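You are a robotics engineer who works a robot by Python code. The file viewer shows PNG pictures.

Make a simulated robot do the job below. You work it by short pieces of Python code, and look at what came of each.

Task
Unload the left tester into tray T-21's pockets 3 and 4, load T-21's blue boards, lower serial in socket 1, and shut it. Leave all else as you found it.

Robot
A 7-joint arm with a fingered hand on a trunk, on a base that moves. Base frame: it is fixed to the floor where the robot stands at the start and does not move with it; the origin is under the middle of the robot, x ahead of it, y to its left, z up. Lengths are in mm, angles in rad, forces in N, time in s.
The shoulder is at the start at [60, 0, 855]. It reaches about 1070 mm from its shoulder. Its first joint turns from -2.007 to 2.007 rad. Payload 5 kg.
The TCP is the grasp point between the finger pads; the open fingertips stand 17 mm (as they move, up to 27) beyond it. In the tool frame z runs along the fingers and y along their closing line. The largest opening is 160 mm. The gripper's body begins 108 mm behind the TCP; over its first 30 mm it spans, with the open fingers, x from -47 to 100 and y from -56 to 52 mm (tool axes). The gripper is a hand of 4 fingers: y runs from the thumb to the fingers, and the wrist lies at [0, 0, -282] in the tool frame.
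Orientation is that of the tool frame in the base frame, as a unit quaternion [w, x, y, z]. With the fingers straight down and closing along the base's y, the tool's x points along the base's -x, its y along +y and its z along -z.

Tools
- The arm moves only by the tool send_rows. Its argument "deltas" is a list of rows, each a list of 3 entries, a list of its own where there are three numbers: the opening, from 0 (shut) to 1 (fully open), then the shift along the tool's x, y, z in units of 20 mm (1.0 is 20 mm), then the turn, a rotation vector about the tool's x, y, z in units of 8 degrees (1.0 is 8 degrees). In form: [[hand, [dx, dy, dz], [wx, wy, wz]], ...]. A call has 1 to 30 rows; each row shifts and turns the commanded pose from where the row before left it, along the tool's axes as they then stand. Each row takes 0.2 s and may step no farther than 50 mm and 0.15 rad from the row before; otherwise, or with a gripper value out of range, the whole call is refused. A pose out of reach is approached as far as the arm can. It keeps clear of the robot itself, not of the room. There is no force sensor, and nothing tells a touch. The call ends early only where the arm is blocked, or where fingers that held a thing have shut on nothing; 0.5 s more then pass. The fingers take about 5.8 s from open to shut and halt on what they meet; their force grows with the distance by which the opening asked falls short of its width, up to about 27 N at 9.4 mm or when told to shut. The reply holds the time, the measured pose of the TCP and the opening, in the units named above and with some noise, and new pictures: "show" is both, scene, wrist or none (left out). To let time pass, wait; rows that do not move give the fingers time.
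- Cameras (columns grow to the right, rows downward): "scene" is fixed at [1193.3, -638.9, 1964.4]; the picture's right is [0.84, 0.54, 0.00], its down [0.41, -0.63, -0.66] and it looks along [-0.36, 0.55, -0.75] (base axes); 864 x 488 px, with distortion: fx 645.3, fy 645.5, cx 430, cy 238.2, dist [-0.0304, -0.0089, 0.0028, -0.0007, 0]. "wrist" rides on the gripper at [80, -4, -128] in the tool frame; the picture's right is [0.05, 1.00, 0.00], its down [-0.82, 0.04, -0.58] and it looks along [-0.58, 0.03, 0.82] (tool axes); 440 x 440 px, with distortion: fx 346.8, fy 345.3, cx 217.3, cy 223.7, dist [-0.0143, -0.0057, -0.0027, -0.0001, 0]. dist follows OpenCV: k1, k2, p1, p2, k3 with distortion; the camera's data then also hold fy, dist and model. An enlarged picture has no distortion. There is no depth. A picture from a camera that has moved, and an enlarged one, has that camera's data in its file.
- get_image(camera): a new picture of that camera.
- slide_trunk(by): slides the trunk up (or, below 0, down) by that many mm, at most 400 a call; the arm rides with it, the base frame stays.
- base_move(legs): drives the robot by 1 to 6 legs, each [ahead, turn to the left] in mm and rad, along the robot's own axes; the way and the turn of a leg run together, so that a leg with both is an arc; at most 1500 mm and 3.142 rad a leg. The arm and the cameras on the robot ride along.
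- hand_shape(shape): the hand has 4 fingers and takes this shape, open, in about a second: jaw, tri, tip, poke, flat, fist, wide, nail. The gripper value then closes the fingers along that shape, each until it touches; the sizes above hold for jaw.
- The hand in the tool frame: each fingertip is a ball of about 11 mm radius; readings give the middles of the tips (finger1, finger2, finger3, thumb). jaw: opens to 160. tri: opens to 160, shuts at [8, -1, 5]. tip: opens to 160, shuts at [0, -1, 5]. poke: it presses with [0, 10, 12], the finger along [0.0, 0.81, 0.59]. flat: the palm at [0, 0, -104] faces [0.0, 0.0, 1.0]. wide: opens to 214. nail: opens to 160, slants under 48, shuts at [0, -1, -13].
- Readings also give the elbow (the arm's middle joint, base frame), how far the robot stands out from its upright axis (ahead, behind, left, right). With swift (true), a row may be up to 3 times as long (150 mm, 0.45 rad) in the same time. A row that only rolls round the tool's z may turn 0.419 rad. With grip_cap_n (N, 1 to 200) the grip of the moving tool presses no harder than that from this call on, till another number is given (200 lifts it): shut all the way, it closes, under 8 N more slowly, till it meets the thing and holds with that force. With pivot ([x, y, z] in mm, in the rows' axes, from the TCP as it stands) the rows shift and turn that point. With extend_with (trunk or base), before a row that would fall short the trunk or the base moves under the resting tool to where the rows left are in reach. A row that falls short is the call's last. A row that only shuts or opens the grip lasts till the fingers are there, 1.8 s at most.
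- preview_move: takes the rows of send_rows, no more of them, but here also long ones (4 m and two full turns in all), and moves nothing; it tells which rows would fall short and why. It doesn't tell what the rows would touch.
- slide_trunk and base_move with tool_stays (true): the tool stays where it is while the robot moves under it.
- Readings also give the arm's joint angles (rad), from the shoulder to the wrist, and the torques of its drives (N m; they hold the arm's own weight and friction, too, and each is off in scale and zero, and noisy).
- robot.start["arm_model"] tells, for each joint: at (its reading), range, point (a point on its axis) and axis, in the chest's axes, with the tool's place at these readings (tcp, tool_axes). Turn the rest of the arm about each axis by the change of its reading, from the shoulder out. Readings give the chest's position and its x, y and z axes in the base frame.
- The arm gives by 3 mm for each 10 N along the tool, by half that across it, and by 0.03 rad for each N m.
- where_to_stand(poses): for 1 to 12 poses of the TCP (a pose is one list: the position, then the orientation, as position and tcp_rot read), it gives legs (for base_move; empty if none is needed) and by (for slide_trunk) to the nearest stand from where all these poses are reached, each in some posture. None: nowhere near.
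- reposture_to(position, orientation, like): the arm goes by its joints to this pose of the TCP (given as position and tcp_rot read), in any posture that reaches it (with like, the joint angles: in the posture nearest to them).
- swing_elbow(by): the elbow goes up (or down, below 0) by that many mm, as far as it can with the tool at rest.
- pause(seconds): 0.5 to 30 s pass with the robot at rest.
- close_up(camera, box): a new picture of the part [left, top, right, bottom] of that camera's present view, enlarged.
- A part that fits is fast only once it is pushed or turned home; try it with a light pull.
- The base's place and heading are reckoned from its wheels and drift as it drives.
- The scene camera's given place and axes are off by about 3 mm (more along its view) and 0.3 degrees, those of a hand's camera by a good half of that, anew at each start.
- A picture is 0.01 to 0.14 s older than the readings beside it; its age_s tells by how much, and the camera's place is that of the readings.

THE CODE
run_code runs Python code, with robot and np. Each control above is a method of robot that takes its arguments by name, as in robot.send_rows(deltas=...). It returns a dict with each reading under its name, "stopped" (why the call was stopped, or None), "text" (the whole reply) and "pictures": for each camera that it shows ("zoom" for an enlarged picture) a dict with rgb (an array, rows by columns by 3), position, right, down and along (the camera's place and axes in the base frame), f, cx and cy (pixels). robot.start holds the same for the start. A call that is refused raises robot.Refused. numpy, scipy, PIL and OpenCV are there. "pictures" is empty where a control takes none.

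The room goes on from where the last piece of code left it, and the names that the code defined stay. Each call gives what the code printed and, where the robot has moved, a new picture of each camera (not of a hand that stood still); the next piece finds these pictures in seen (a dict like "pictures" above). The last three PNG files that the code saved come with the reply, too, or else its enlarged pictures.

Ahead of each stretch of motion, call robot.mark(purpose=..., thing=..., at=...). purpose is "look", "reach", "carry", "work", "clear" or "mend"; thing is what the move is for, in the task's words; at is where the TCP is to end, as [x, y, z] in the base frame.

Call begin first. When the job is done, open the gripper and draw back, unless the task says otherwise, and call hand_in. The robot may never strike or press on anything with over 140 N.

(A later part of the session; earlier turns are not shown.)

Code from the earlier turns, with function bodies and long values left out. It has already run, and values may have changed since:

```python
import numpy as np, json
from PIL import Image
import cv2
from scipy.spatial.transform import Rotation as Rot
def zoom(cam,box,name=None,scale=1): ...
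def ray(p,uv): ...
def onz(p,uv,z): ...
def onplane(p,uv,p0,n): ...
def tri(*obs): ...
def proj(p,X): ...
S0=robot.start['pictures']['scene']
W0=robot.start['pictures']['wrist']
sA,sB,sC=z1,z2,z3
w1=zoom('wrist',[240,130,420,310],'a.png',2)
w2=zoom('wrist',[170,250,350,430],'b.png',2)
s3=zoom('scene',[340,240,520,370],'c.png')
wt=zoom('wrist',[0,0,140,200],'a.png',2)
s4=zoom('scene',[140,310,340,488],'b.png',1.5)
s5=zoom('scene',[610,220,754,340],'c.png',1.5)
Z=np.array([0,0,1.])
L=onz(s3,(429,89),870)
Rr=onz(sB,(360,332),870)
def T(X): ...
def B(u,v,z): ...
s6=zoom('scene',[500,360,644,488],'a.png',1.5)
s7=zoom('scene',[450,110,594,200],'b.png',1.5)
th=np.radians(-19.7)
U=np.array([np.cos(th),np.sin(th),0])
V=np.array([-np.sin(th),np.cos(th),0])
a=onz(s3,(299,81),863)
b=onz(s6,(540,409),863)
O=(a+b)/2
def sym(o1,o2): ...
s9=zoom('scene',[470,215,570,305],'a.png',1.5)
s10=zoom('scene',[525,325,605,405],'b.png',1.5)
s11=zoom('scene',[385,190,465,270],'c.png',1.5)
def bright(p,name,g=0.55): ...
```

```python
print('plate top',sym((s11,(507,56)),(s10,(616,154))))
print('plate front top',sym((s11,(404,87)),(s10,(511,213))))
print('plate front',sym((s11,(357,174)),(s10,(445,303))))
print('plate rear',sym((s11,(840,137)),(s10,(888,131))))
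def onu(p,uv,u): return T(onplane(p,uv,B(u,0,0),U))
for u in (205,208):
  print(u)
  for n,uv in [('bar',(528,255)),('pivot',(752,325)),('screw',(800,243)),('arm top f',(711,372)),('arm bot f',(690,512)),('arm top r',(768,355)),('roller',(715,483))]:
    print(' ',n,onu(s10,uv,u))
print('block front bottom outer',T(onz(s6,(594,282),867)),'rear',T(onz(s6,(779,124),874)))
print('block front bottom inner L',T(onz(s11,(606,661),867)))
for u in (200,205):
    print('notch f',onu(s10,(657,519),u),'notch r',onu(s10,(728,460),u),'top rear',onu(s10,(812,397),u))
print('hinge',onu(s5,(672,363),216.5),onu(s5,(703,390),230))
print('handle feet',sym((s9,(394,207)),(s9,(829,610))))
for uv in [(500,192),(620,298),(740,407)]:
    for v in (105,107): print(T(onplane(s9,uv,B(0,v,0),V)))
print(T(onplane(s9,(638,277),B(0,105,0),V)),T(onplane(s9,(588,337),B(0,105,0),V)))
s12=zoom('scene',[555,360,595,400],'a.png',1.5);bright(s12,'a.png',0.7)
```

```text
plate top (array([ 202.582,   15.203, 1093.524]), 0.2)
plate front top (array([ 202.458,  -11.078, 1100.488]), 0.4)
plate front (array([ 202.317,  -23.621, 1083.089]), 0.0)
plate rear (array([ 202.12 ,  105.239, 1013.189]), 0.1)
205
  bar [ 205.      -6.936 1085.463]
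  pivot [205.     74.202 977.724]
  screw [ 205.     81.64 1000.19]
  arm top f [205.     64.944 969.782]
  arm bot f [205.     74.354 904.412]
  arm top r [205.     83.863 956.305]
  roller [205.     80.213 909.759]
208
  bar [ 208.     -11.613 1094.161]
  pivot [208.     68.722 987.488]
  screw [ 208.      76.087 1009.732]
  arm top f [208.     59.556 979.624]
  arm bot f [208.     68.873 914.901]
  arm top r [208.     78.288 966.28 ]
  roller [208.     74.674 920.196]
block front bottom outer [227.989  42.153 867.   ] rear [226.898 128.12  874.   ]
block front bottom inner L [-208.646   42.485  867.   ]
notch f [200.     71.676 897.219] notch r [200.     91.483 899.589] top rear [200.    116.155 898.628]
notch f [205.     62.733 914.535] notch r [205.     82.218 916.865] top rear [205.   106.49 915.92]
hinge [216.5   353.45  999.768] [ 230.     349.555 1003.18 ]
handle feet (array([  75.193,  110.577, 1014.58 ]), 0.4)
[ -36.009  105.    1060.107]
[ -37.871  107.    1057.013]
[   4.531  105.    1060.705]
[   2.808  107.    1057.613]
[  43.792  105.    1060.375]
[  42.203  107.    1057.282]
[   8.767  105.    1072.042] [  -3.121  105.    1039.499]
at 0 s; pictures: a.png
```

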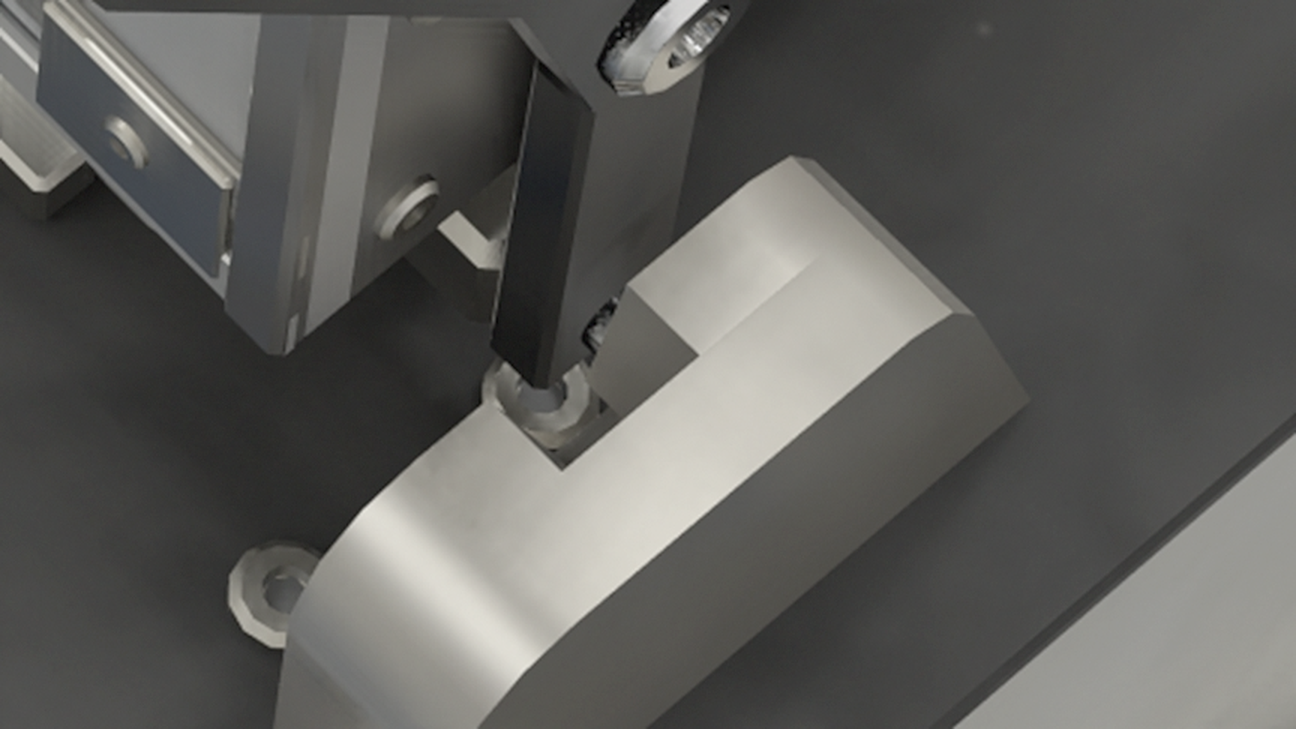

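```python
s13=zoom('scene',[110,220,390,400],'a.png',1.5)
w3=zoom('wrist',[240,0,440,200],'b.png',2)
s14=zoom('scene',[380,0,700,280],'c.png',1.5)
for u in (-310,-290,-270,-200,-100):
    print(u,'knee',onu(S0,(424,180),u),'diag',onu(S0,(495,60),u),'monitor',onu(S0,(513,78),u),'post',onu(S0,(565,120),u),onu(S0,(583,10),u))
print('foot',T(onz(s11,(450,487),771)),T(onz(s11,(537,457),771)))
print('table corner',T(onz(s3,(143,122),765)))
print('robot',T([0,0,0]))
```

```text
-310 knee [-310.     130.068  987.337] diag [-310.     313.022 1218.139] monitor [-310.     371.136 1150.018] post [-310.     575.595  937.785] [-310.     564.09  1244.631]
-290 knee [-290.     115.166 1011.221] diag [-290.     293.648 1236.381] monitor [-290.     350.341 1169.926] post [-290.     549.802  962.88 ] [-290.     538.578 1262.226]
-270 knee [-270.     100.263 1035.105] diag [-270.     274.273 1254.623] monitor [-270.     329.546 1189.833] post [-270.     524.009  987.976] [-270.     513.066 1279.82 ]
-200 knee [-200.      48.106 1118.701] diag [-200.     206.463 1318.472] monitor [-200.     256.763 1259.51 ] post [-200.     433.733 1075.811] [-200.     423.775 1341.402]
-100 knee [-100.     -26.405 1238.122] diag [-100.     109.59  1409.684] monitor [-100.     152.788 1359.048] post [-100.     304.768 1201.289] [-100.     296.216 1429.376]
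foot [-344.466   90.881  771.   ] [-338.876  115.638  771.   ]
table corner [-347.309  -53.894  765.   ]
robot [-830.665 -280.301    0.   ]
at 0 s; pictures: a.png, b.png, c.png
```

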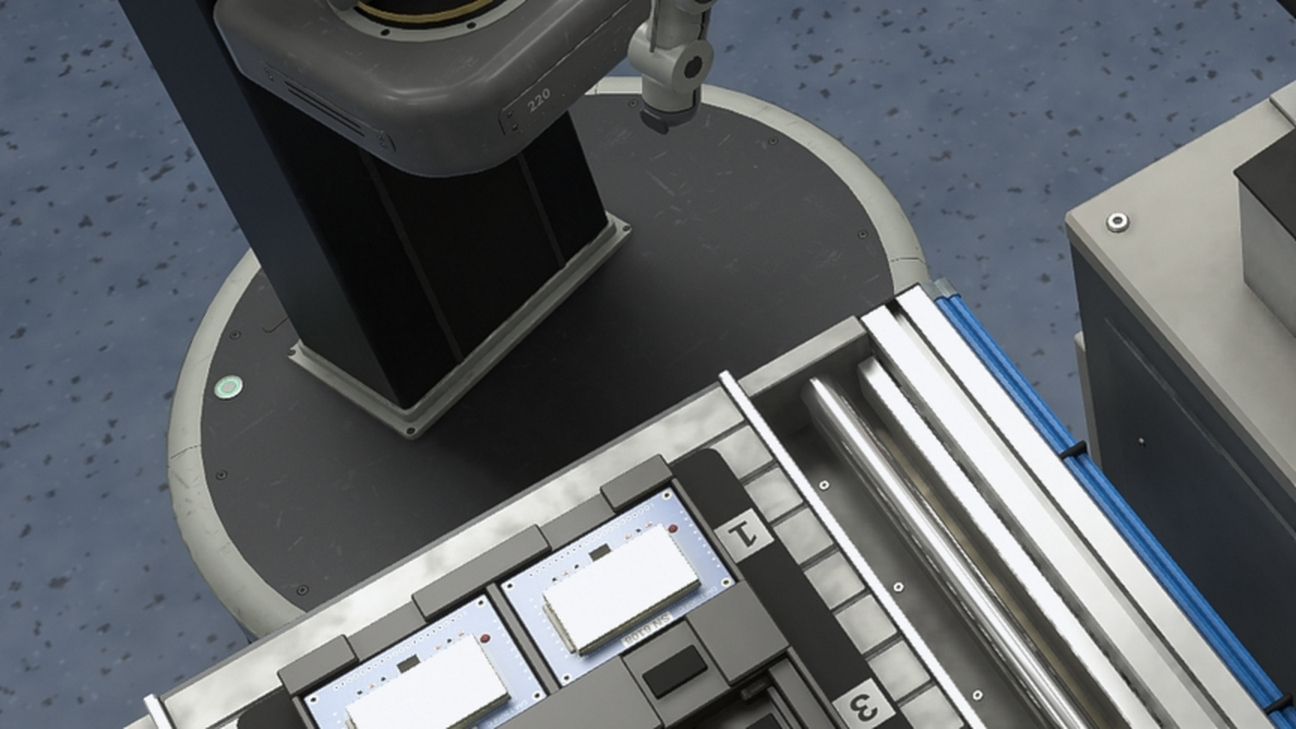

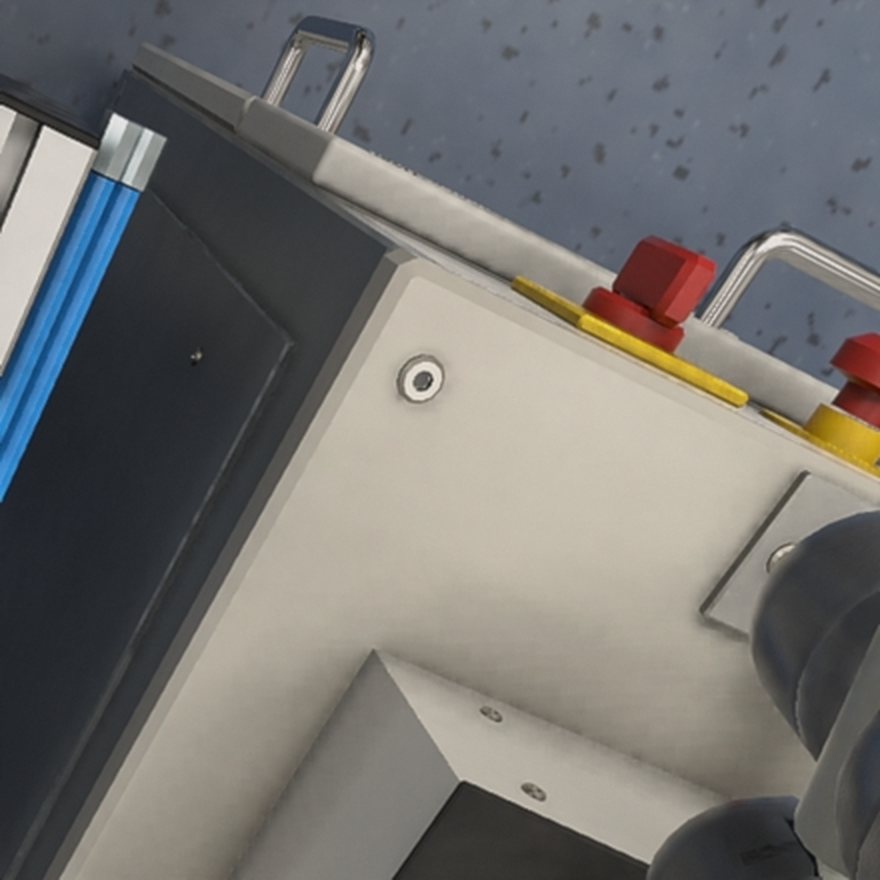

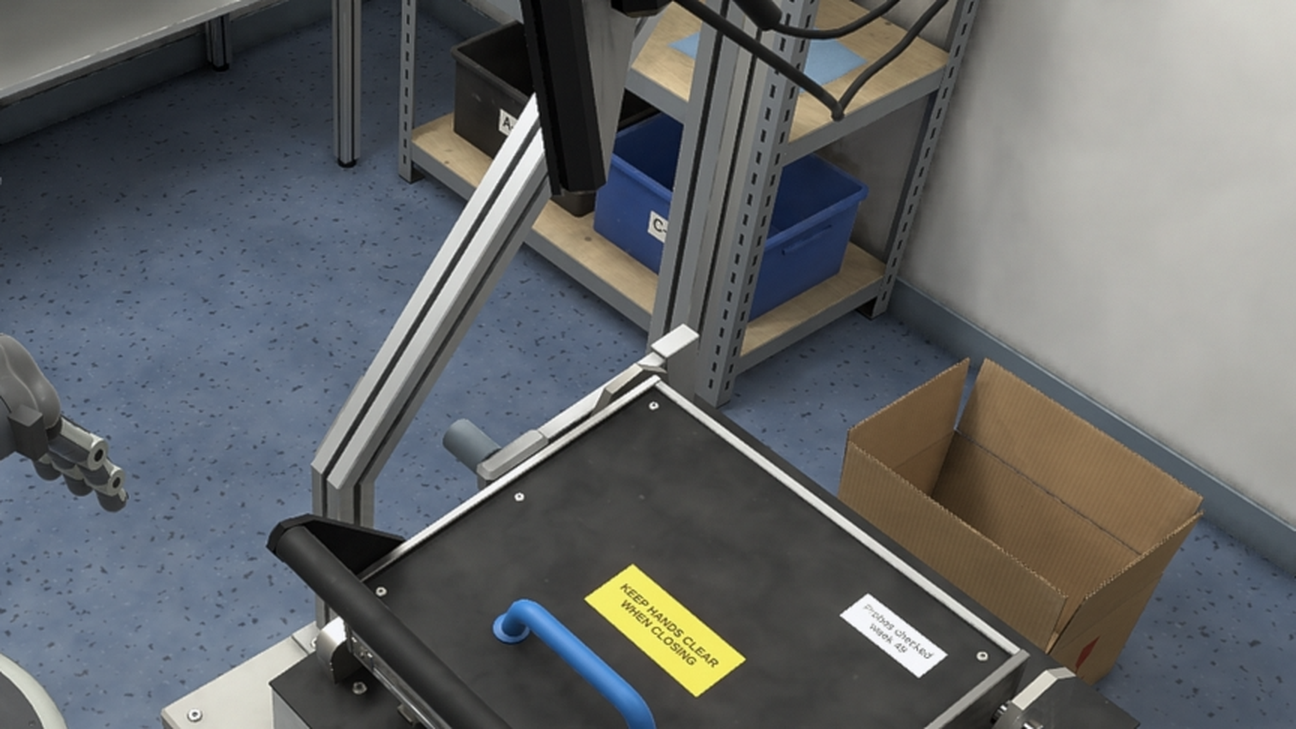

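```python
t1=zoom('scene',[225,360,325,441],'a.png',1.5);bright(t1,'a.png',0.7)
t2=zoom('wrist',[0,70,80,150],'b.png',2.5);bright(t2,'b.png',0.7)
t3=zoom('wrist',[0,120,80,200],'c.png',2.5);bright(t3,'c.png',0.7)
for z in (150,200,250,300):
    P=np.array([onz(s13,uv,z) for uv in [(168,455),(185,350),(245,255),(610,76),(760,103),(880,185),(928,265),(200,575),(255,637)]])
    A=np.c_[2*P[:,:2],np.ones(len(P))];c=np.linalg.lstsq(A,(P[:,:2]**2).sum(1),rcond=None)[0]
    print(z,c[:2],np.sqrt(c[2]+c[0]**2+c[1]**2),np.round(P[:,:2]).tolist())
print('conv end',T(onz(s13,(720,375),800)),T(onz(s13,(915,285),780)),T(onz(s13,(147,697),800)))
for z in (200,400,550,700):
    print(z,'handle',T(onz(w3,(340,20),z)),T(onz(w3,(790,230),z)),'switch',T(onz(w3,(680,245),z)),'door',T(onz(w3,(145,45),z)),T(onz(w3,(330,135),z)))
```

```text
150 [-75.032  43.806] 316.56309360305414 [[-276.0, -198.0], [-348.0, -119.0], [-384.0, -23.0], [-263.0, 303.0], [-124.0, 354.0], [31.0, 339.0], [124.0, 293.0], [-165.0, -260.0], [-85.0, -274.0]]
200 [-40.08   24.993] 307.83946337810227 [[-236.0, -210.0], [-305.0, -134.0], [-341.0, -40.0], [-222.0, 277.0], [-87.0, 326.0], [63.0, 312.0], [154.0, 267.0], [-128.0, -270.0], [-50.0, -284.0]]
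250 [-5.129  6.179] 299.11583315315033 [[-195.0, -222.0], [-263.0, -148.0], [-297.0, -57.0], [-182.0, 251.0], [-51.0, 299.0], [95.0, 285.0], [183.0, 242.0], [-90.0, -280.0], [-15.0, -294.0]]
300 [ 29.823 -12.634] 290.39220292819846 [[-155.0, -234.0], [-220.0, -162.0], [-254.0, -74.0], [-142.0, 225.0], [-15.0, 272.0], [127.0, 258.0], [213.0, 216.0], [-53.0, -291.0], [20.0, -304.0]]
conv end [-343.536 -275.39   800.   ] [-346.079 -155.156  780.   ] [-343.888 -590.243  800.   ]
200 handle [-420.44    29.703  200.   ] [-433.516  347.391  200.   ] switch [-400.371  289.853  200.   ] door [-366.072  -68.837  200.   ] [-368.036   55.63   200.   ]
400 handle [-409.955  -19.06   400.   ] [-420.499  237.12   400.   ] switch [-393.771  190.722  400.   ] door [-366.113  -98.522  400.   ] [-367.697    1.847  400.   ]
550 handle [-402.091  -55.632  550.   ] [-410.737  154.417  550.   ] switch [-388.822  116.374  550.   ] door [-366.144 -120.785  550.   ] [-367.442  -38.49   550.   ]
700 handle [-394.227  -92.204  700.   ] [-400.974   71.714  700.   ] switch [-383.872   42.026  700.   ] door [-366.175 -143.049  700.   ] [-367.188  -78.827  700.   ]
at 0 s; pictures: a.png, b.png, c.png
```

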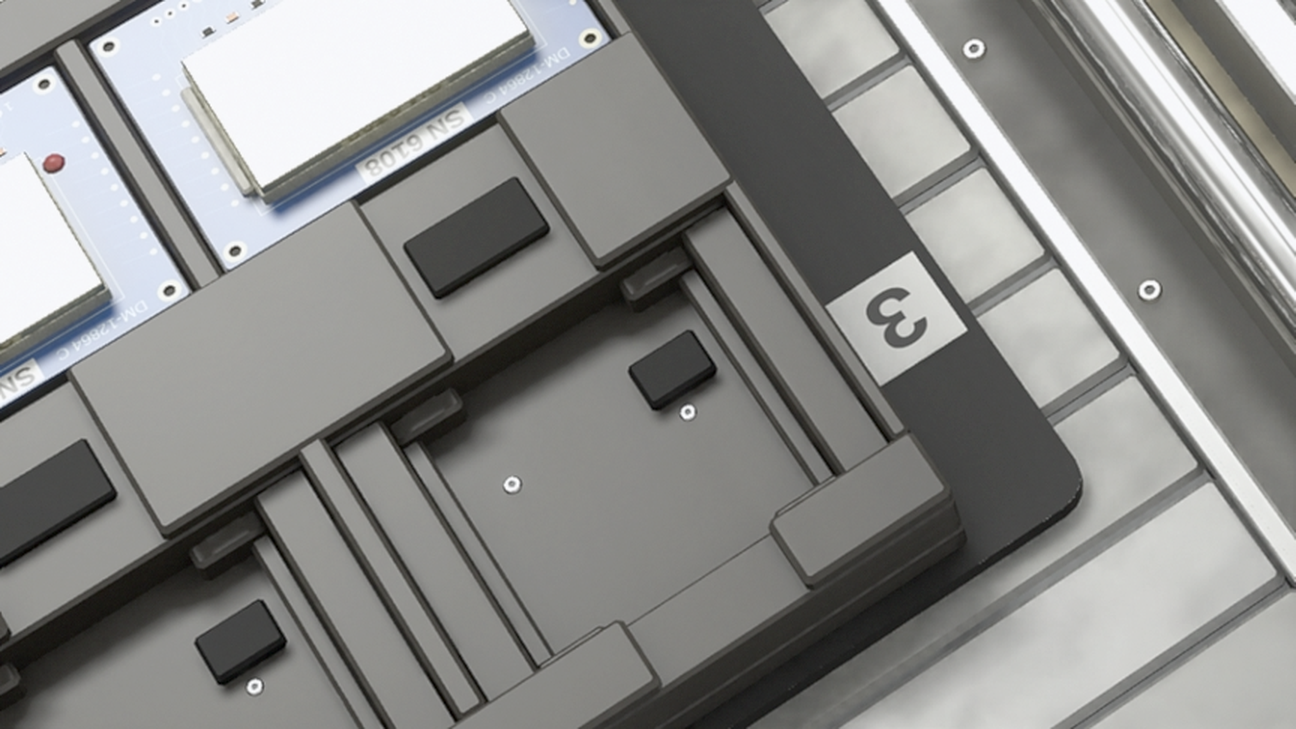

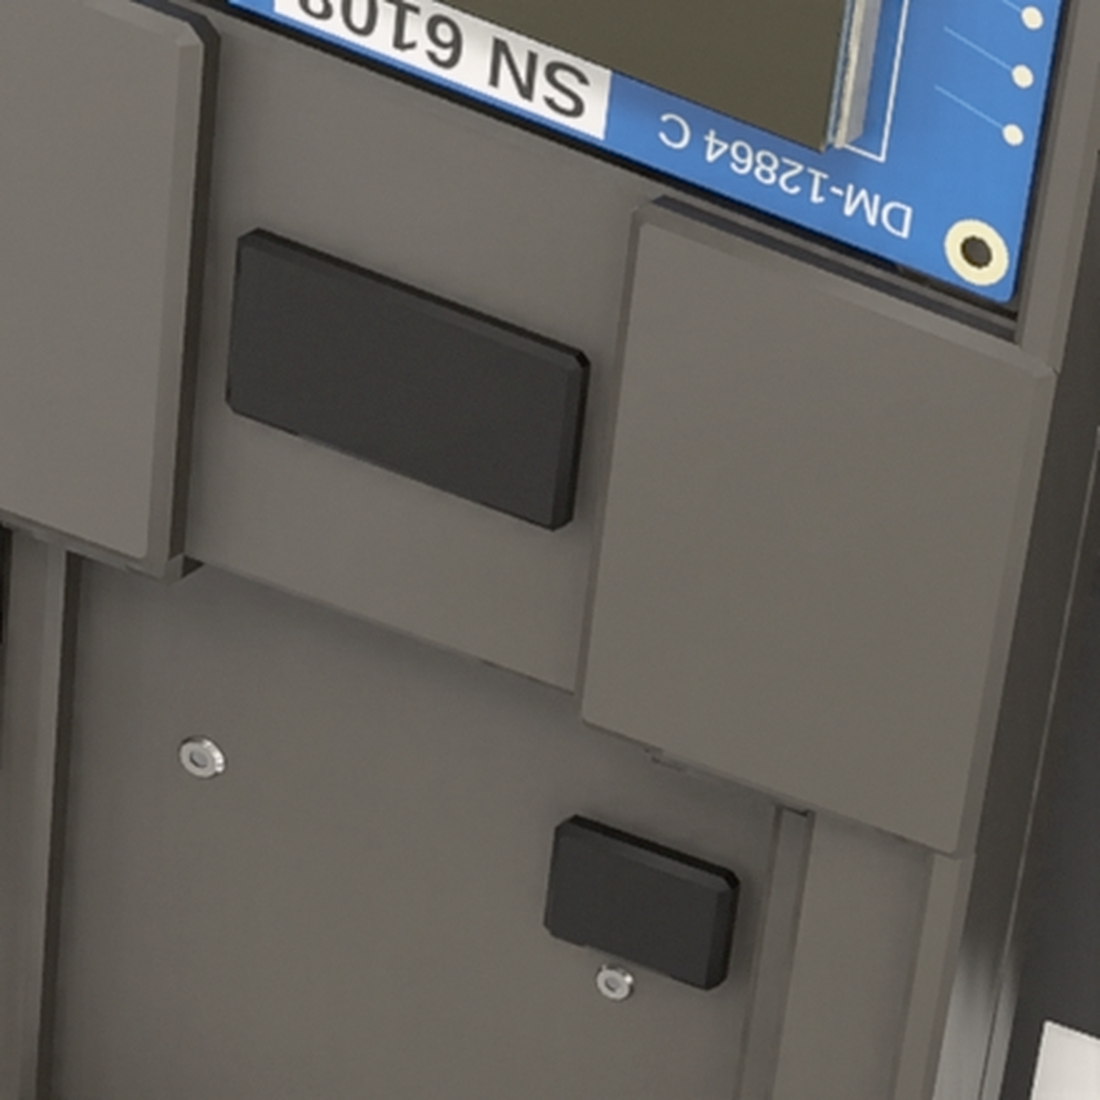

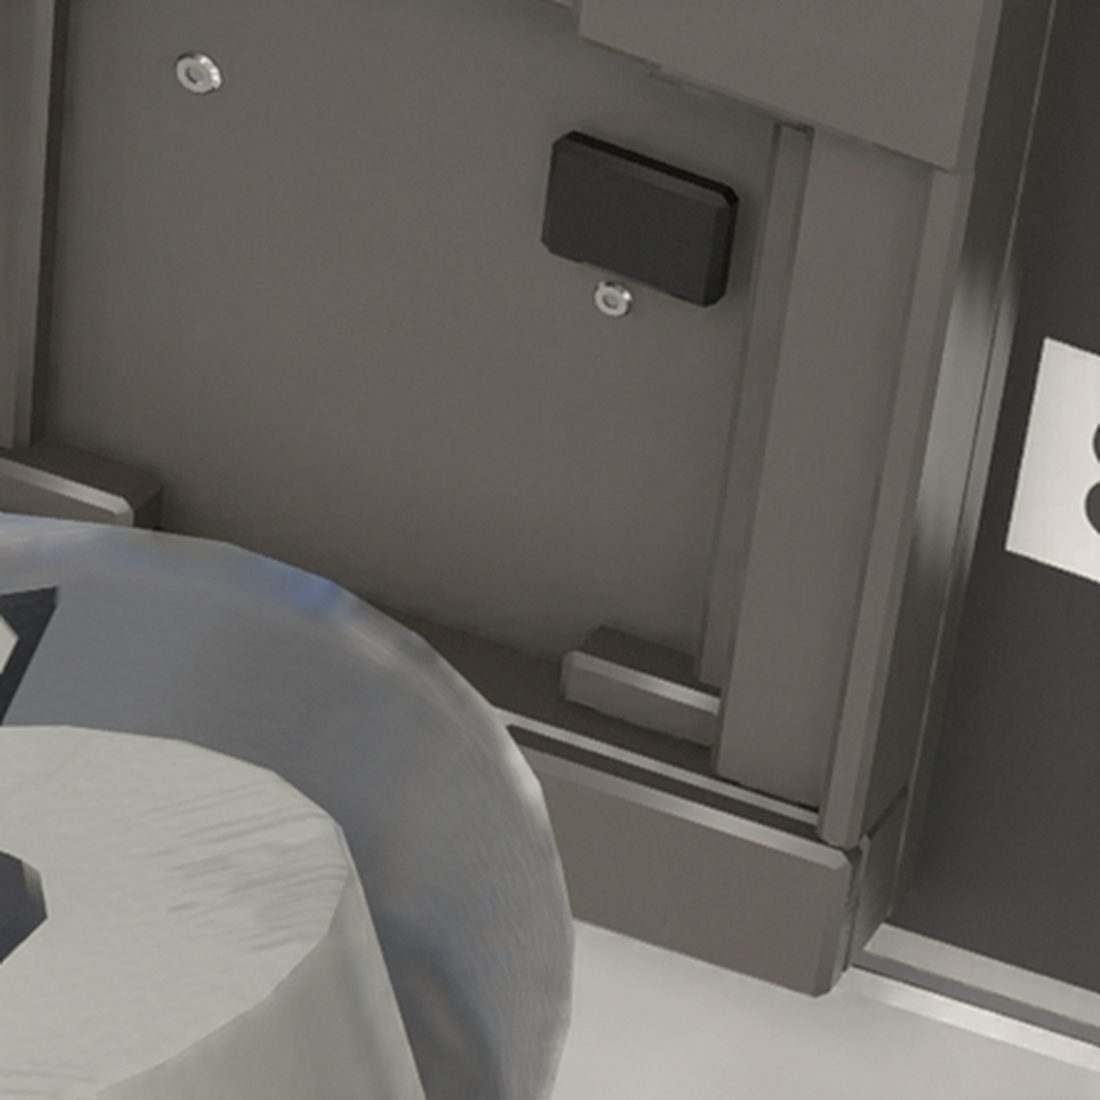

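```python
def trT(*o): X,e=tri(*o); return np.round(T(X),1),e
print('hole',trT((t1,(590,38)),(t2,(976,252))))
print('disp corner',trT((t1,(529,30)),(t2,(825,150))))
print('block c1',trT((t1,(597,263)),(t2,(588,718))))
print('block c2',trT((t1,(726,181)),(t2,(955,848))))
print('block c3',trT((t1,(447,356)),(t2,(146,557))))
print('cut floor',trT((t1,(455,359)),(t2,(186,556))))
print('pad',trT((t1,(546,226)),(t2,(553,526))))
print('screw',trT((t1,(687,411)),(t2,(615,983))))
b1=zoom('scene',[208,335,278,392],'a.png',1.5)
b2=zoom('wrist',[0,10,90,100],'b.png',2.5)
```

```text
hole (array([-211.1, -336.5,  826.1]), [0.3, 0.3])
disp corner (array([-216.9, -347.2,  832.7]), [0.2, 0.2])
block c1 (array([-159.2, -361.5,  828.3]), [0.7, 0.7])
block c2 (array([-159.7, -329.8,  828.5]), [0.6, 0.6])
block c3 (array([-159.1, -397.8,  828.4]), [0.4, 0.4])
cut floor (array([-159.1, -396.3,  825.4]), [0.7, 0.7])
pad (array([-174.7, -366.3,  827.1]), [0.4, 0.4])
screw (array([-125.6, -361.5,  812.1]), [0.4, 0.4])
at 0 s; pictures: a.png, b.png
```

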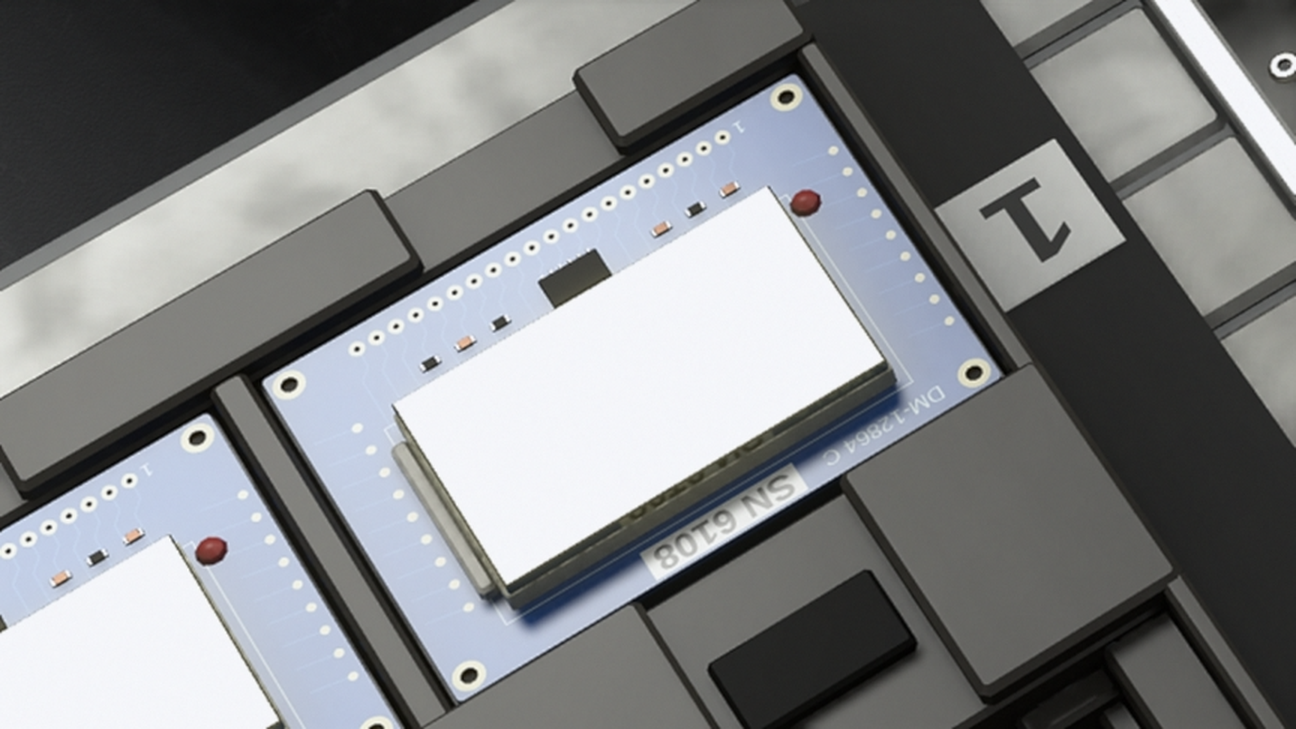

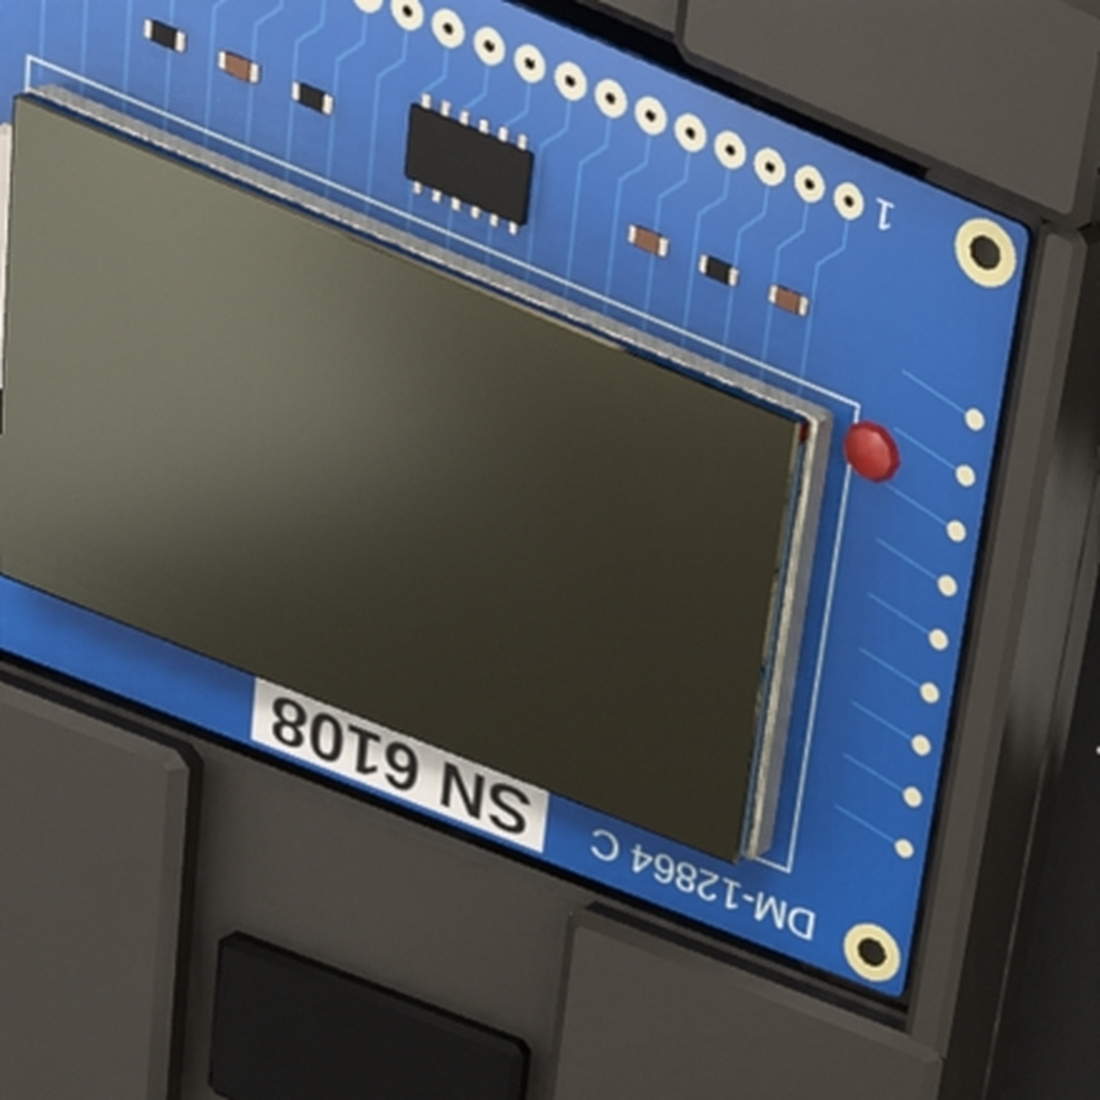

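```python
print('holes',trT((b1,(786,96)),(b2,(985,253))),trT((b1,(973,373)),(b2,(872,952))))
print('disp',trT((b1,(768,186)),(b2,(797,426))),trT((b1,(885,362)),(b2,(737,861))),trT((b1,(395,406)),(b2,(17,98))))
for uv in [(786,96),(973,373),(289,385),(468,676),(796,73),(262,381),(458,703)]: print(T(onz(b1,uv,826.3)))
for uv in [(768,186),(885,362),(395,406),(508,585)]: print(T(onz(b1,uv,833)))
AM=robot.start['arm_model']
Q0=np.array(AM['at']);PT=np.array(AM['point']);AX=np.array(AM['axis']);RG=np.array(AM['range'])
TA=np.array(AM['tool_axes']).T;TP=np.array(AM['tcp'])
def fk(q):
    R=np.eye(3);t=np.zeros(3);pts=[]
    for i in range(7):
        pts.append(R@PT[i]+t)
        Ri=Rot.from_rotvec(AX[i]/np.linalg.norm(AX[i])*(q[i]-Q0[i])).as_matrix()
        t=t+R@(PT[i]-Ri@PT[i]);R=R@Ri
    return R@TP+t,R@TA,np.array(pts)
for q4 in (0.035,0.2,0.4,0.6,1.0):
    q=Q0.copy();q[3]=q4;p,R,pts=fk(q);print(q4,np.linalg.norm(pts[5]-pts[1]))
def quat(R): x,y,z,w=Rot.from_matrix(R).as_quat(); return [float(w),float(x),float(y),float(z)]
def mat(qt): w,x,y,z=qt; return Rot.from_quat([x,y,z,w]).as_matrix()
def frame(y,z):
    z=np.array(z,float);z/=np.linalg.norm(z);y=np.array(y,float);y=y-z*(y@z);y/=np.linalg.norm(y);return np.c_[np.cross(y,z),y,z]
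def pose(p,R): return [float(x) for x in p]+quat(R)
tilt=np.radians(7.2);N=Z*np.cos(tilt)-V*np.sin(tilt);VD=V*np.cos(tilt)+Z*np.sin(tilt)
def Rbar(a): a=np.radians(a); return frame(Z*np.cos(a)+V*np.sin(a),V*np.cos(a)-Z*np.sin(a))
ps=[pose(B(-60,-4,1080),Rbar(20)),pose(B(-60,340,1365),Rbar(40)),pose(B(60,180,930),frame(VD,-N)),pose(B(-60,180,930),frame(VD,-N)),pose(B(-125,-485,840),frame(-U,-Z)),pose(B(-240,-380,840),frame(-U,-Z))]
r=robot.where_to_stand(poses=ps);print(r['text'])
```

```text
holes (array([-273.8, -336.5,  827.2]), [0.4, 0.4]) (array([-211.1, -336.6,  826. ]), [0.3, 0.3])
disp (array([-255.9, -347.3,  833.9]), [0.4, 0.4]) (array([-217. , -347.4,  832.7]), [0.3, 0.3]) (array([-255.8, -411.3,  833.1]), [0.7, 0.7])
[-274.596 -336.694  826.3  ]
[-211.092 -336.888  826.3  ]
[-274.351 -423.055  826.3  ]
[-211.046 -423.154  826.3  ]
[-277.514 -333.407  826.3  ]
[-277.583 -426.11   826.3  ]
[-207.801 -426.383  826.3  ]
[-256.719 -347.524  833.   ]
[-216.952 -347.712  833.   ]
[-256.293 -411.897  833.   ]
[-217.214 -411.789  833.   ]
0.035 781.1844877210377
0.2 783.9206175767056
0.4 780.0893617338745
0.6 768.4642059460703
1.0 722.3736369595839
legs: [[0.0, 0.785], [318.2, 0.0], [0.0, -0.785]]
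by: 400.0
at 0 s; pictures: scene, wrist
```

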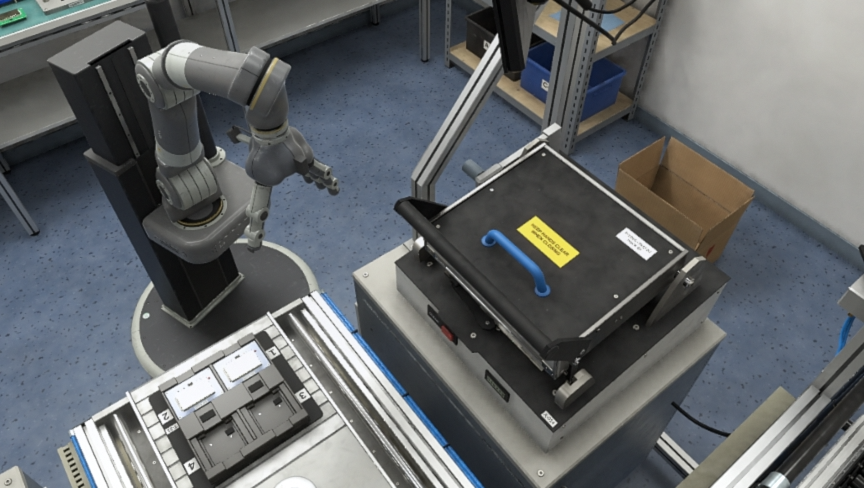

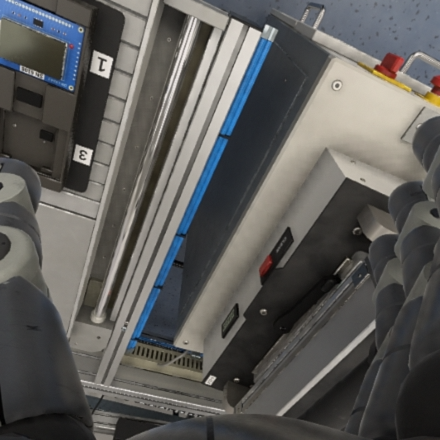

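```python
from scipy.optimize import least_squares
def Rz(a): return Rot.from_rotvec([0,0,a]).as_matrix()
def ik(p,R,q0,chest,head):
    C=Rz(head);pl=C.T@(p-chest);Rl=C.T@R
    def f(q):
        a,b,_=fk(q);return np.r_[(a-pl),300*Rot.from_matrix(b@Rl.T).as_rotvec(),0.5*(q-q0),0.2*q[2]]
    s=least_squares(f,np.clip(q0,RG[:,0]+1e-4,RG[:,1]-1e-4),bounds=(RG[:,0],RG[:,1]))
    return s.x,np.linalg.norm(s.fun[:6])
def drive(legs,x=-5.3,y=0,h=0.001,n=8):
    out=[]
    for d,t in legs:
        for i in range(n):
            x+=d/n*np.cos(h+t/n/2);y+=d/n*np.sin(h+t/n/2);h+=t/n;out.append((x,y,h))
    return out
goal=B(-724,-5,0);hend=np.radians(-10)
def mk(x): return [[0,x[0]],[x[1],0],[100*(x[0]-hend),hend-x[0]]]
s=least_squares(lambda x:np.array(drive(mk(x))[-1][:2])-goal[:2],[1,200]);legs=np.round(mk(s.x),3).tolist();print(legs)
p0=np.array(robot.start['position']);R0=mat(robot.start['tcp_rot'])
q=Q0.copy()
for dz in range(0,401,100): q,e=ik(p0,R0,q,np.array([-1,0,855+dz]),0)
print(q)
for i,(x,y,h) in enumerate(drive(legs)):
    q,e=ik(p0,R0,q,np.array([x,y,1255]),h)
    wh=max(T(np.array([x,y,0])+Rz(h)@np.array([a,b,0]))[0] for a in(-110,110) for b in(-345,345))
    if i%2: print(np.round(T([x,y,0])),round(h,2),'wheel u',round(wh),q,round(e,1))
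chest=np.array([x,y,1255]);head=h
def Rb(a): a=np.radians(a); return frame(-(Z*np.cos(a)+V*np.sin(a)),V*np.cos(a)-Z*np.sin(a))
HV,HZ=353.5,1000.;BV,BZ=-5.4,1082.6
def lidpt(v,z,ang):
    a=np.radians(ang);dv,dz=v-HV,z-HZ
    return HV+dv*np.cos(a)+dz*np.sin(a),HZ-dv*np.sin(a)+dz*np.cos(a)
rng=np.random.default_rng(0)
for nm,F in (('fingers below',Rb),('fingers above',Rbar)):
    print(nm)
    for q6 in (1.8,-1.8):
        best=None
        for k in range(12):
            g=np.array([0.4,0.9,0,1.2,rng.uniform(-2.5,2.5),q6,rng.uniform(-2.8,2.8)])
            qq,e=ik(B(-80,BV+12,BZ),F(0),g,chest,head)
            for _ in range(25): qq,e=ik(B(-80,BV+12,BZ),F(0),qq*np.array([1,1,.5,1,1,1,1]),chest,head) if e<1 and abs(qq[2])>0.05 else (qq,e)
            if e<1 and qq[5]*q6>0: best=qq;break
        if best is None: print(' none');continue
        qq=best
        for ang in range(0,91,5):
            qq,e=ik(B(-80,*lidpt(BV+12,BZ,ang)),F(ang),qq,chest,head)
            if ang%15==0: print('  ',ang,qq,round(e,1))
```

```text
[[0.0, 1.074], [195.861, 0.0], [124.841, -1.248]]
[ 0.219  0.318  0.022  1.949 -0.281  1.02  -2.039]
[-836. -282.    0.] 0.27 wheel u -547 [ 0.424  0.34  -0.088  1.917 -0.238  1.033 -2.111] 0.0
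[-836. -282.    0.] 0.54 wheel u -499 [ 0.643  0.365 -0.178  1.885 -0.2    1.048 -2.177] 0.0
[-836. -282.    0.] 0.81 wheel u -476 [ 0.873  0.398 -0.251  1.842 -0.166  1.069 -2.234] 0.0
[-836. -282.    0.] 1.07 wheel u -478 [ 1.112  0.437 -0.307  1.79  -0.136  1.096 -2.281] 0.0
[-828. -234.    0.] 1.07 wheel u -471 [ 1.221  0.417 -0.281  1.818 -0.15   1.082 -2.354] 0.0
[-821. -185.    0.] 1.07 wheel u -463 [ 1.332  0.407 -0.258  1.831 -0.161  1.075 -2.435] 0.0
[-813. -137.    0.] 1.07 wheel u -456 [ 1.442  0.407 -0.239  1.827 -0.171  1.076 -2.522] 0.0
[-806.  -88.    0.] 1.07 wheel u -448 [ 1.551  0.418 -0.22   1.808 -0.18   1.084 -2.611] 0.0
[-797.  -59.    0.] 0.76 wheel u -439 [ 1.404  0.373 -0.091  1.868 -0.24   1.054 -2.608] 0.0
[-778.  -34.    0.] 0.45 wheel u -455 [ 1.244  0.318  0.028  1.95  -0.282  1.02  -2.606] 0.0
[-754.  -15.    0.] 0.14 wheel u -496 [ 1.072  0.253  0.138  2.047 -0.306  0.985 -2.605] 0.0
[-724.   -5.    0.] -0.17 wheel u -557 [ 0.884  0.179  0.243  2.152 -0.309  0.951 -2.603] 0.0
fingers below
   0 [ 0.593  1.182 -0.039  1.288  0.348  2.374 -0.276] 0.0
   15 [ 0.424  0.859 -0.197  1.47   0.457  2.182 -0.055] 0.0
   30 [ 0.232  0.605 -0.279  1.523  0.478  1.951  0.289] 0.0
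   45 [ 0.035  0.452 -0.277  1.449  0.365  1.753  0.701] 0.0
   60 [-0.168  0.445 -0.24   1.243  0.107  1.711  1.092] 0.0
   75 [-0.362  0.622 -0.224  0.851 -0.25   1.93   1.325] 0.0
   90 [-0.487  0.987 -0.199  0.203 -0.761  2.443  1.245] 25.2
   0 [ 0.646  1.182  0.045  1.287 -1.124 -2.294 -1.672] 0.0
   15 [ 0.486  0.852 -0.104  1.47  -1.244 -2.114 -1.688] 0.0
   30 [ 0.3    0.596 -0.183  1.523 -1.457 -1.902 -1.587] 0.0
   45 [ 0.099  0.446 -0.189  1.449 -1.741 -1.725 -1.354] 0.0
   60 [-0.116  0.441 -0.162  1.242 -2.032 -1.694 -0.994] 0.0
   75 [-0.318  0.618 -0.13   0.85  -2.205 -1.918 -0.548] 0.0
   90 [-0.521  0.998 -0.516  0.202 -1.718 -2.462 -0.03 ] 25.3
fingers above
   0 [ 0.593  1.182 -0.039  1.288  0.348  2.374  2.865] 0.0
   15 [ 0.341  0.876 -0.322  1.471  0.46   2.284  3.002] 0.0
   30 [-0.194  0.806 -0.963  1.523  0.487  2.48   3.002] 0.0
   45 [-0.571  0.942 -1.481  1.449  0.405  2.749  3.002] 0.0
   60 [-0.776  1.07  -1.777  1.372  0.344  2.862  3.002] 34.7
   75 [-0.912  1.196 -1.978  1.308  0.338  2.862  3.002] 93.3
   90 [-0.991  1.331 -2.143  1.211  0.336  2.862  3.002] 150.7
   0 [ 0.59   1.182 -0.045  1.288 -1.002 -2.379  1.509] 0.0
   15 [ 0.416  0.86  -0.209  1.47  -1.141 -2.192  1.48 ] 0.0
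   30 [ 0.222  0.607 -0.294  1.523 -1.381 -1.959  1.562] 0.0
   45 [ 0.026  0.453 -0.291  1.449 -1.687 -1.758  1.782] 0.0
   60 [-0.17   0.445 -0.244  1.243 -1.988 -1.712  2.136] 0.0
   75 [-0.346  0.62  -0.19   0.85  -2.164 -1.925  2.582] 0.0
   90 [-0.585  0.972 -0.769  0.309 -1.567 -2.394  3.002] 26.2
at 0 s; pictures: none, as the robot has not moved
```

```python
robot.mark(purpose='reach',thing='left tester lid bar',at=[float(x) for x in p0])
r=robot.slide_trunk(by=400,tool_stays=True);print(r['text'])
if r['stopped'] is None:
    r=robot.base_move(legs=legs,tool_stays=True);print(r['text'])
last=r
```

```text
time_s: 6.3
position: [536.6, -97.6, 1106.7]
tcp_rot: [0.001, -0.001, 1.0, 0.0]
width: 160.1
shape: jaw
fingertips: [[30.4, 89.4, 5.6], [-0.7, 89.4, 5.5], [-29.9, 89.8, 5.9], [0.0, -91.7, 3.9]]
joint angles: [0.23, 0.319, 0.033, 1.944, -0.288, 1.026, -2.035]
joint torques: [0.06, -16.56, 0.29, -10.96, 0.36, 0.06, 0.03]
elbow: [215.7, -35.4, 1608.0]
trunk travel left (down, up): [-864.0, 126.0]
robot x, y, heading: [-5.3, -0.0, 0.001]
stands out: [599.0, 302.0, 345.0, 345.0]
chest position: [0.3, -1.1, 1253.6]
chest axes: [[1.0, 0.0, -0.0001], [0.0, 1.0, 0.0], [0.0001, 0.0, 1.0]]
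time_s: 30.1
position: [538.0, -97.2, 1107.2]
tcp_rot: [0.0, 0.005, 1.0, 0.0]
width: 160.1
shape: jaw
fingertips: [[30.4, 89.4, 5.6], [-0.7, 89.4, 5.5], [-29.9, 89.8, 5.9], [0.0, -91.7, 3.9]]
joint angles: [0.691, 0.166, 0.03, 2.166, -0.258, 0.942, -2.653]
joint torques: [0.65, -13.15, 0.3, -10.82, 0.23, -0.04, 0.17]
elbow: [327.6, 135.8, 1629.2]
trunk travel left (down, up): [-864.0, 126.0]
robot x, y, heading: [205.8, 228.1, -0.184]
stands out: [454.0, 302.0, 345.0, 364.0]
chest position: [206.3, 226.5, 1256.6]
chest axes: [[0.9822, -0.1876, -0.0002], [0.1876, 0.9822, 0.0], [0.0002, 0.0, 1.0]]
at 30 s; pictures: scene, wrist
```

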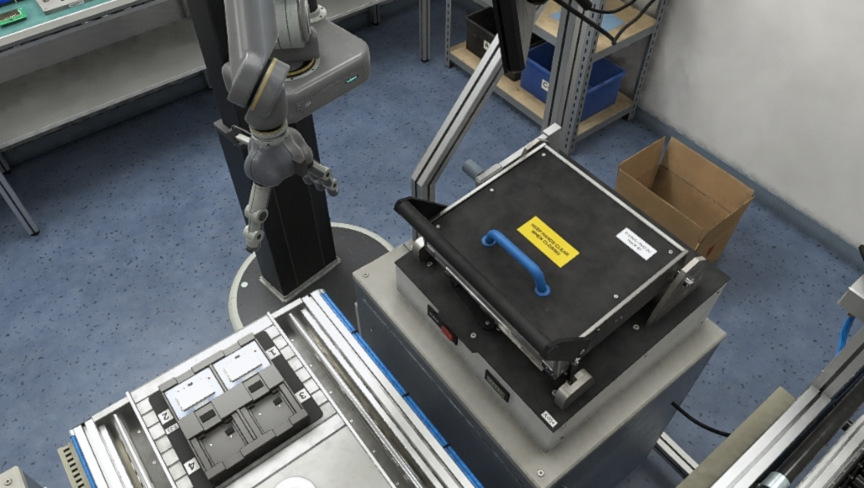

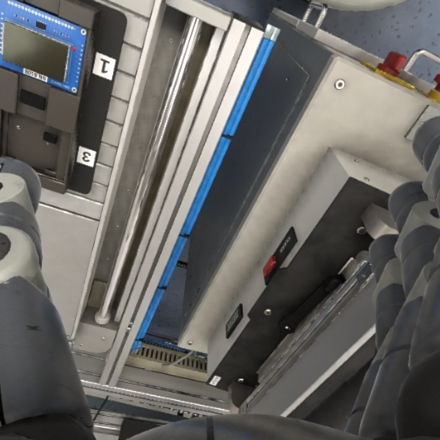

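```python
W1=seen['wrist']
feat=[((s3,(190,128)),(W0,(337.5,86))),((s3,(429,89)),(w1,(571,494))),((s3,(594,355)),(w2,(454,301))),((sB,(360,332)),(w2,(325,632))),((sB,(339,440)),(w2,(200,631))),
((s4,(708,132)),(wt,(399,135))),((s4,(767,220)),(wt,(357,390))),((s4,(732,422)),(wt,(109,552))),((s4,(866,122)),(wt,(784,180))),((s4,(941,225)),(wt,(708,436))),((s4,(1021,335)),(wt,(643,651)))]
X=[]
for a,b in feat:
    x,_=tri(a,b);o,d=ray(*b);X.append(o+d*((x-o)@d))
X=np.array(X)
g0=cv2.cvtColor(W0['rgb'],cv2.COLOR_RGB2GRAY);g1=cv2.cvtColor(W1['rgb'],cv2.COLOR_RGB2GRAY)
u0=proj(W0,X).astype(np.float32)
u1,st,er=cv2.calcOpticalFlowPyrLK(g0,g1,u0,None,winSize=(15,15),maxLevel=1)
print(u1-proj(W1,X))
cen=np.array([700,-100,0.])
def f(x): return (proj(W1,(X-cen)@Rz(x[3]).T+cen+x[:3])-u1).ravel()
s=least_squares(f,np.zeros(4));print(s.x,np.abs(s.fun).max())
drift=s.x.copy()
```

```text
[[  1.994   2.017]
 [  2.015   1.862]
 [  2.109   1.469]
 [  1.638   1.325]
 [  1.904   1.391]
 [  3.168   3.192]
 [  2.943   2.714]
 [  2.12    1.534]
 [  0.982  -4.913]
 [-10.284  43.488]
 [-10.797  44.481]]
[8.944 0.622 5.762 0.012] 36.52910342866818
at 30 s; pictures: none, as the robot has not moved
```

```python
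def f(x): return (proj(W1,(X[:8]-cen)@Rz(x[3]).T+cen+x[:3])-u1[:8]).ravel()
s=least_squares(f,np.zeros(4));print(s.x,np.abs(s.fun).max())
drift=s.x.copy()
def W2R(p): return Rz(drift[3])@(np.array(p)-cen)+cen+drift[:3]
def R2W(p): return Rz(-drift[3])@(np.array(p)-cen-drift[:3])+cen
def WR(R): return Rz(drift[3])@R
def camW(p):
    p=dict(p);p['position']=R2W(p['position'])
    for k in('right','down','along'): p[k]=Rz(-drift[3])@np.array(p[k])
    return p
from scipy.spatial.transform import Slerp
from scipy.interpolate import CubicSpline,PchipInterpolator
cmd={'p':np.array(last['position']),'R':mat(last['tcp_rot']),'g':1.0}
def mkrows(ps):
    p,R=cmd['p'],cmd['R'];rows=[]
    for (p1,R1,g) in ps:
        d=R.T@(p1-p)/20;w=Rot.from_matrix(R.T@R1).as_rotvec()/np.radians(8)
        rows.append([float(np.clip(g,0,1)),[float(x) for x in d],[float(x) for x in w]]);p,R=p1,R1
    return rows
def report(r):
    p=np.array(r['position']);R=mat(r['tcp_rot'])
    print('t',r['time_s'],'stopped',r['stopped'],'T',np.round(T(R2W(p)),1),'err tool',np.round(R.T@(p-cmd['p']),1),'rot err',np.round(Rot.from_matrix(cmd['R'].T@R).as_rotvec(),3),'w',r['width'])
    print('  tips',r['fingertips'],'\n  q',r['joint angles'],'tau',r['joint torques'],'elbow',np.round(T(r['elbow'])),'chest',r['chest position'][2])
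LOG=[]
def run(ps,show='none',**kw):
    global last
    for i in range(0,len(ps),30):
        ch=ps[i:i+30];r=robot.send_rows(deltas=mkrows(ch),show=show,**kw);last=r
        cmd.update(p=ch[-1][0].copy(),R=ch[-1][1].copy(),g=ch[-1][2]);LOG.append((dict(cmd),{k:v for k,v in r.items() if k!='pictures'}))
        report(r)
        if r['stopped']: print(r['text']);break
    return r
def sim(ps,every=3):
    q=np.array(last['joint angles']);ch=np.array(last['chest position']);ax=last['chest axes'][0];h=np.arctan2(ax[1],ax[0])
    for i,(p,R,g) in enumerate(ps):
        q,e=ik(p,R,q,ch,h)
        if i%every==0 or i==len(ps)-1 or e>1:
            pts=fk(q)[2]@Rz(h).T+ch
            print(i,'tcp',np.round(T(R2W(p))),'wrist',np.round(T(pts[5])),'elbow',np.round(T(pts[3])),np.round(q,2),round(e,1))
def prev(ps):
    rows=mkrows(ps if len(ps)<=30 else ps[::-1][::int(np.ceil(len(ps)/30))][::-1]);print(robot.preview_move(deltas=rows)['text'])
    rows=mkrows(ps);print('n',len(rows),'max step',max(np.linalg.norm(r[1]) for r in rows)*20,max(np.linalg.norm(r[2]) for r in rows)*np.radians(8))
def bez(P,t):
    P=[np.array(x,float) for x in P]
    while len(P)>1: P=[a+(b-a)*t for a,b in zip(P,P[1:])]
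    return P[0]
# reach: tilt the fingers toward the tester while rolling the hand
Rg=WR(Rb(0));pg=W2R(B(-80,BV-65,BZ))
n=28;ps=[]
Rs=cmd['R'];ax=np.cross(Rs[:,2],Rg[:,2]);an=np.arctan2(np.linalg.norm(ax),Rs[:,2]@Rg[:,2]);ax/=np.linalg.norm(ax)
roll=Rot.from_matrix((Rot.from_rotvec(ax*an).as_matrix()@Rs).T@Rg).as_rotvec()[2]
if roll<0: roll+=2*np.pi
print(an,roll)
for i in range(1,n+1):
    t=i/n;R=Rot.from_rotvec(ax*an*t).as_matrix()@Rs@Rz(roll*t)
    ps.append((bez([cmd['p'],W2R(B(-130,-170,1095)),pg],t),R,max(0.5,1-0.7*t)))
sim(ps);prev(ps)
```

```text
[2.274 3.083 1.066 0.001] 0.7312549025893986
1.5707963267948966 3.4749180992831112
0 tcp [-281. -192. 1105.] wrist [-280. -204. 1388.] elbow [-553.  -48. 1627.] [ 0.7   0.21  0.02  2.12 -0.2   0.99 -2.61] 0.0
3 tcp [-248. -186. 1103.] wrist [-247. -245. 1379.] elbow [-517.  -74. 1611.] [ 0.71  0.32 -0.    1.97 -0.08  1.14 -2.43] 0.0
6 tcp [-218. -177. 1100.] wrist [-217. -281. 1362.] elbow [-484.  -98. 1589.] [ 0.72  0.45 -0.03  1.84  0.01  1.32 -2.21] 0.0
9 tcp [-191. -167. 1098.] wrist [-190. -313. 1338.] elbow [-452. -120. 1562.] [ 0.73  0.57 -0.05  1.71  0.07  1.5  -1.97] 0.0
12 tcp [-166. -155. 1096.] wrist [-165. -339. 1307.] elbow [-422. -140. 1530.] [ 0.73  0.69 -0.07  1.58  0.11  1.68 -1.72] 0.0
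15 tcp [-144. -142. 1093.] wrist [-142. -358. 1270.] elbow [-396. -157. 1495.] [ 0.72  0.81 -0.09  1.47  0.14  1.87 -1.45] 0.0
18 tcp [-124. -127. 1090.] wrist [-122. -370. 1228.] elbow [-374. -169. 1457.] [ 0.72  0.93 -0.1   1.37  0.16  2.05 -1.18] 0.0
21 tcp [-107. -110. 1088.] wrist [-105. -372. 1182.] elbow [-354. -176. 1419.] [ 0.7   1.04 -0.1   1.28  0.17  2.24 -0.92] 0.0
24 tcp [ -92.  -91. 1085.] wrist [ -91. -365. 1134.] elbow [-338. -179. 1380.] [ 0.69  1.15 -0.1   1.2   0.16  2.43 -0.66] 0.0
27 tcp [ -80.  -70. 1083.] wrist [ -79. -349. 1084.] elbow [-325. -178. 1341.] [ 0.67  1.25 -0.08  1.14  0.12  2.62 -0.43] 0.0
every row is in reach
fingertips at the last pose, as now bent (base frame): [[810.0, -57.0, 993.0], [782.0, -47.0, 992.0], [754.0, -37.0, 992.0], [781.0, -49.0, 1174.0]]
n 28 max step 11.634823644529632 0.13618007023022344
at 30 s; pictures: scene, wrist
```

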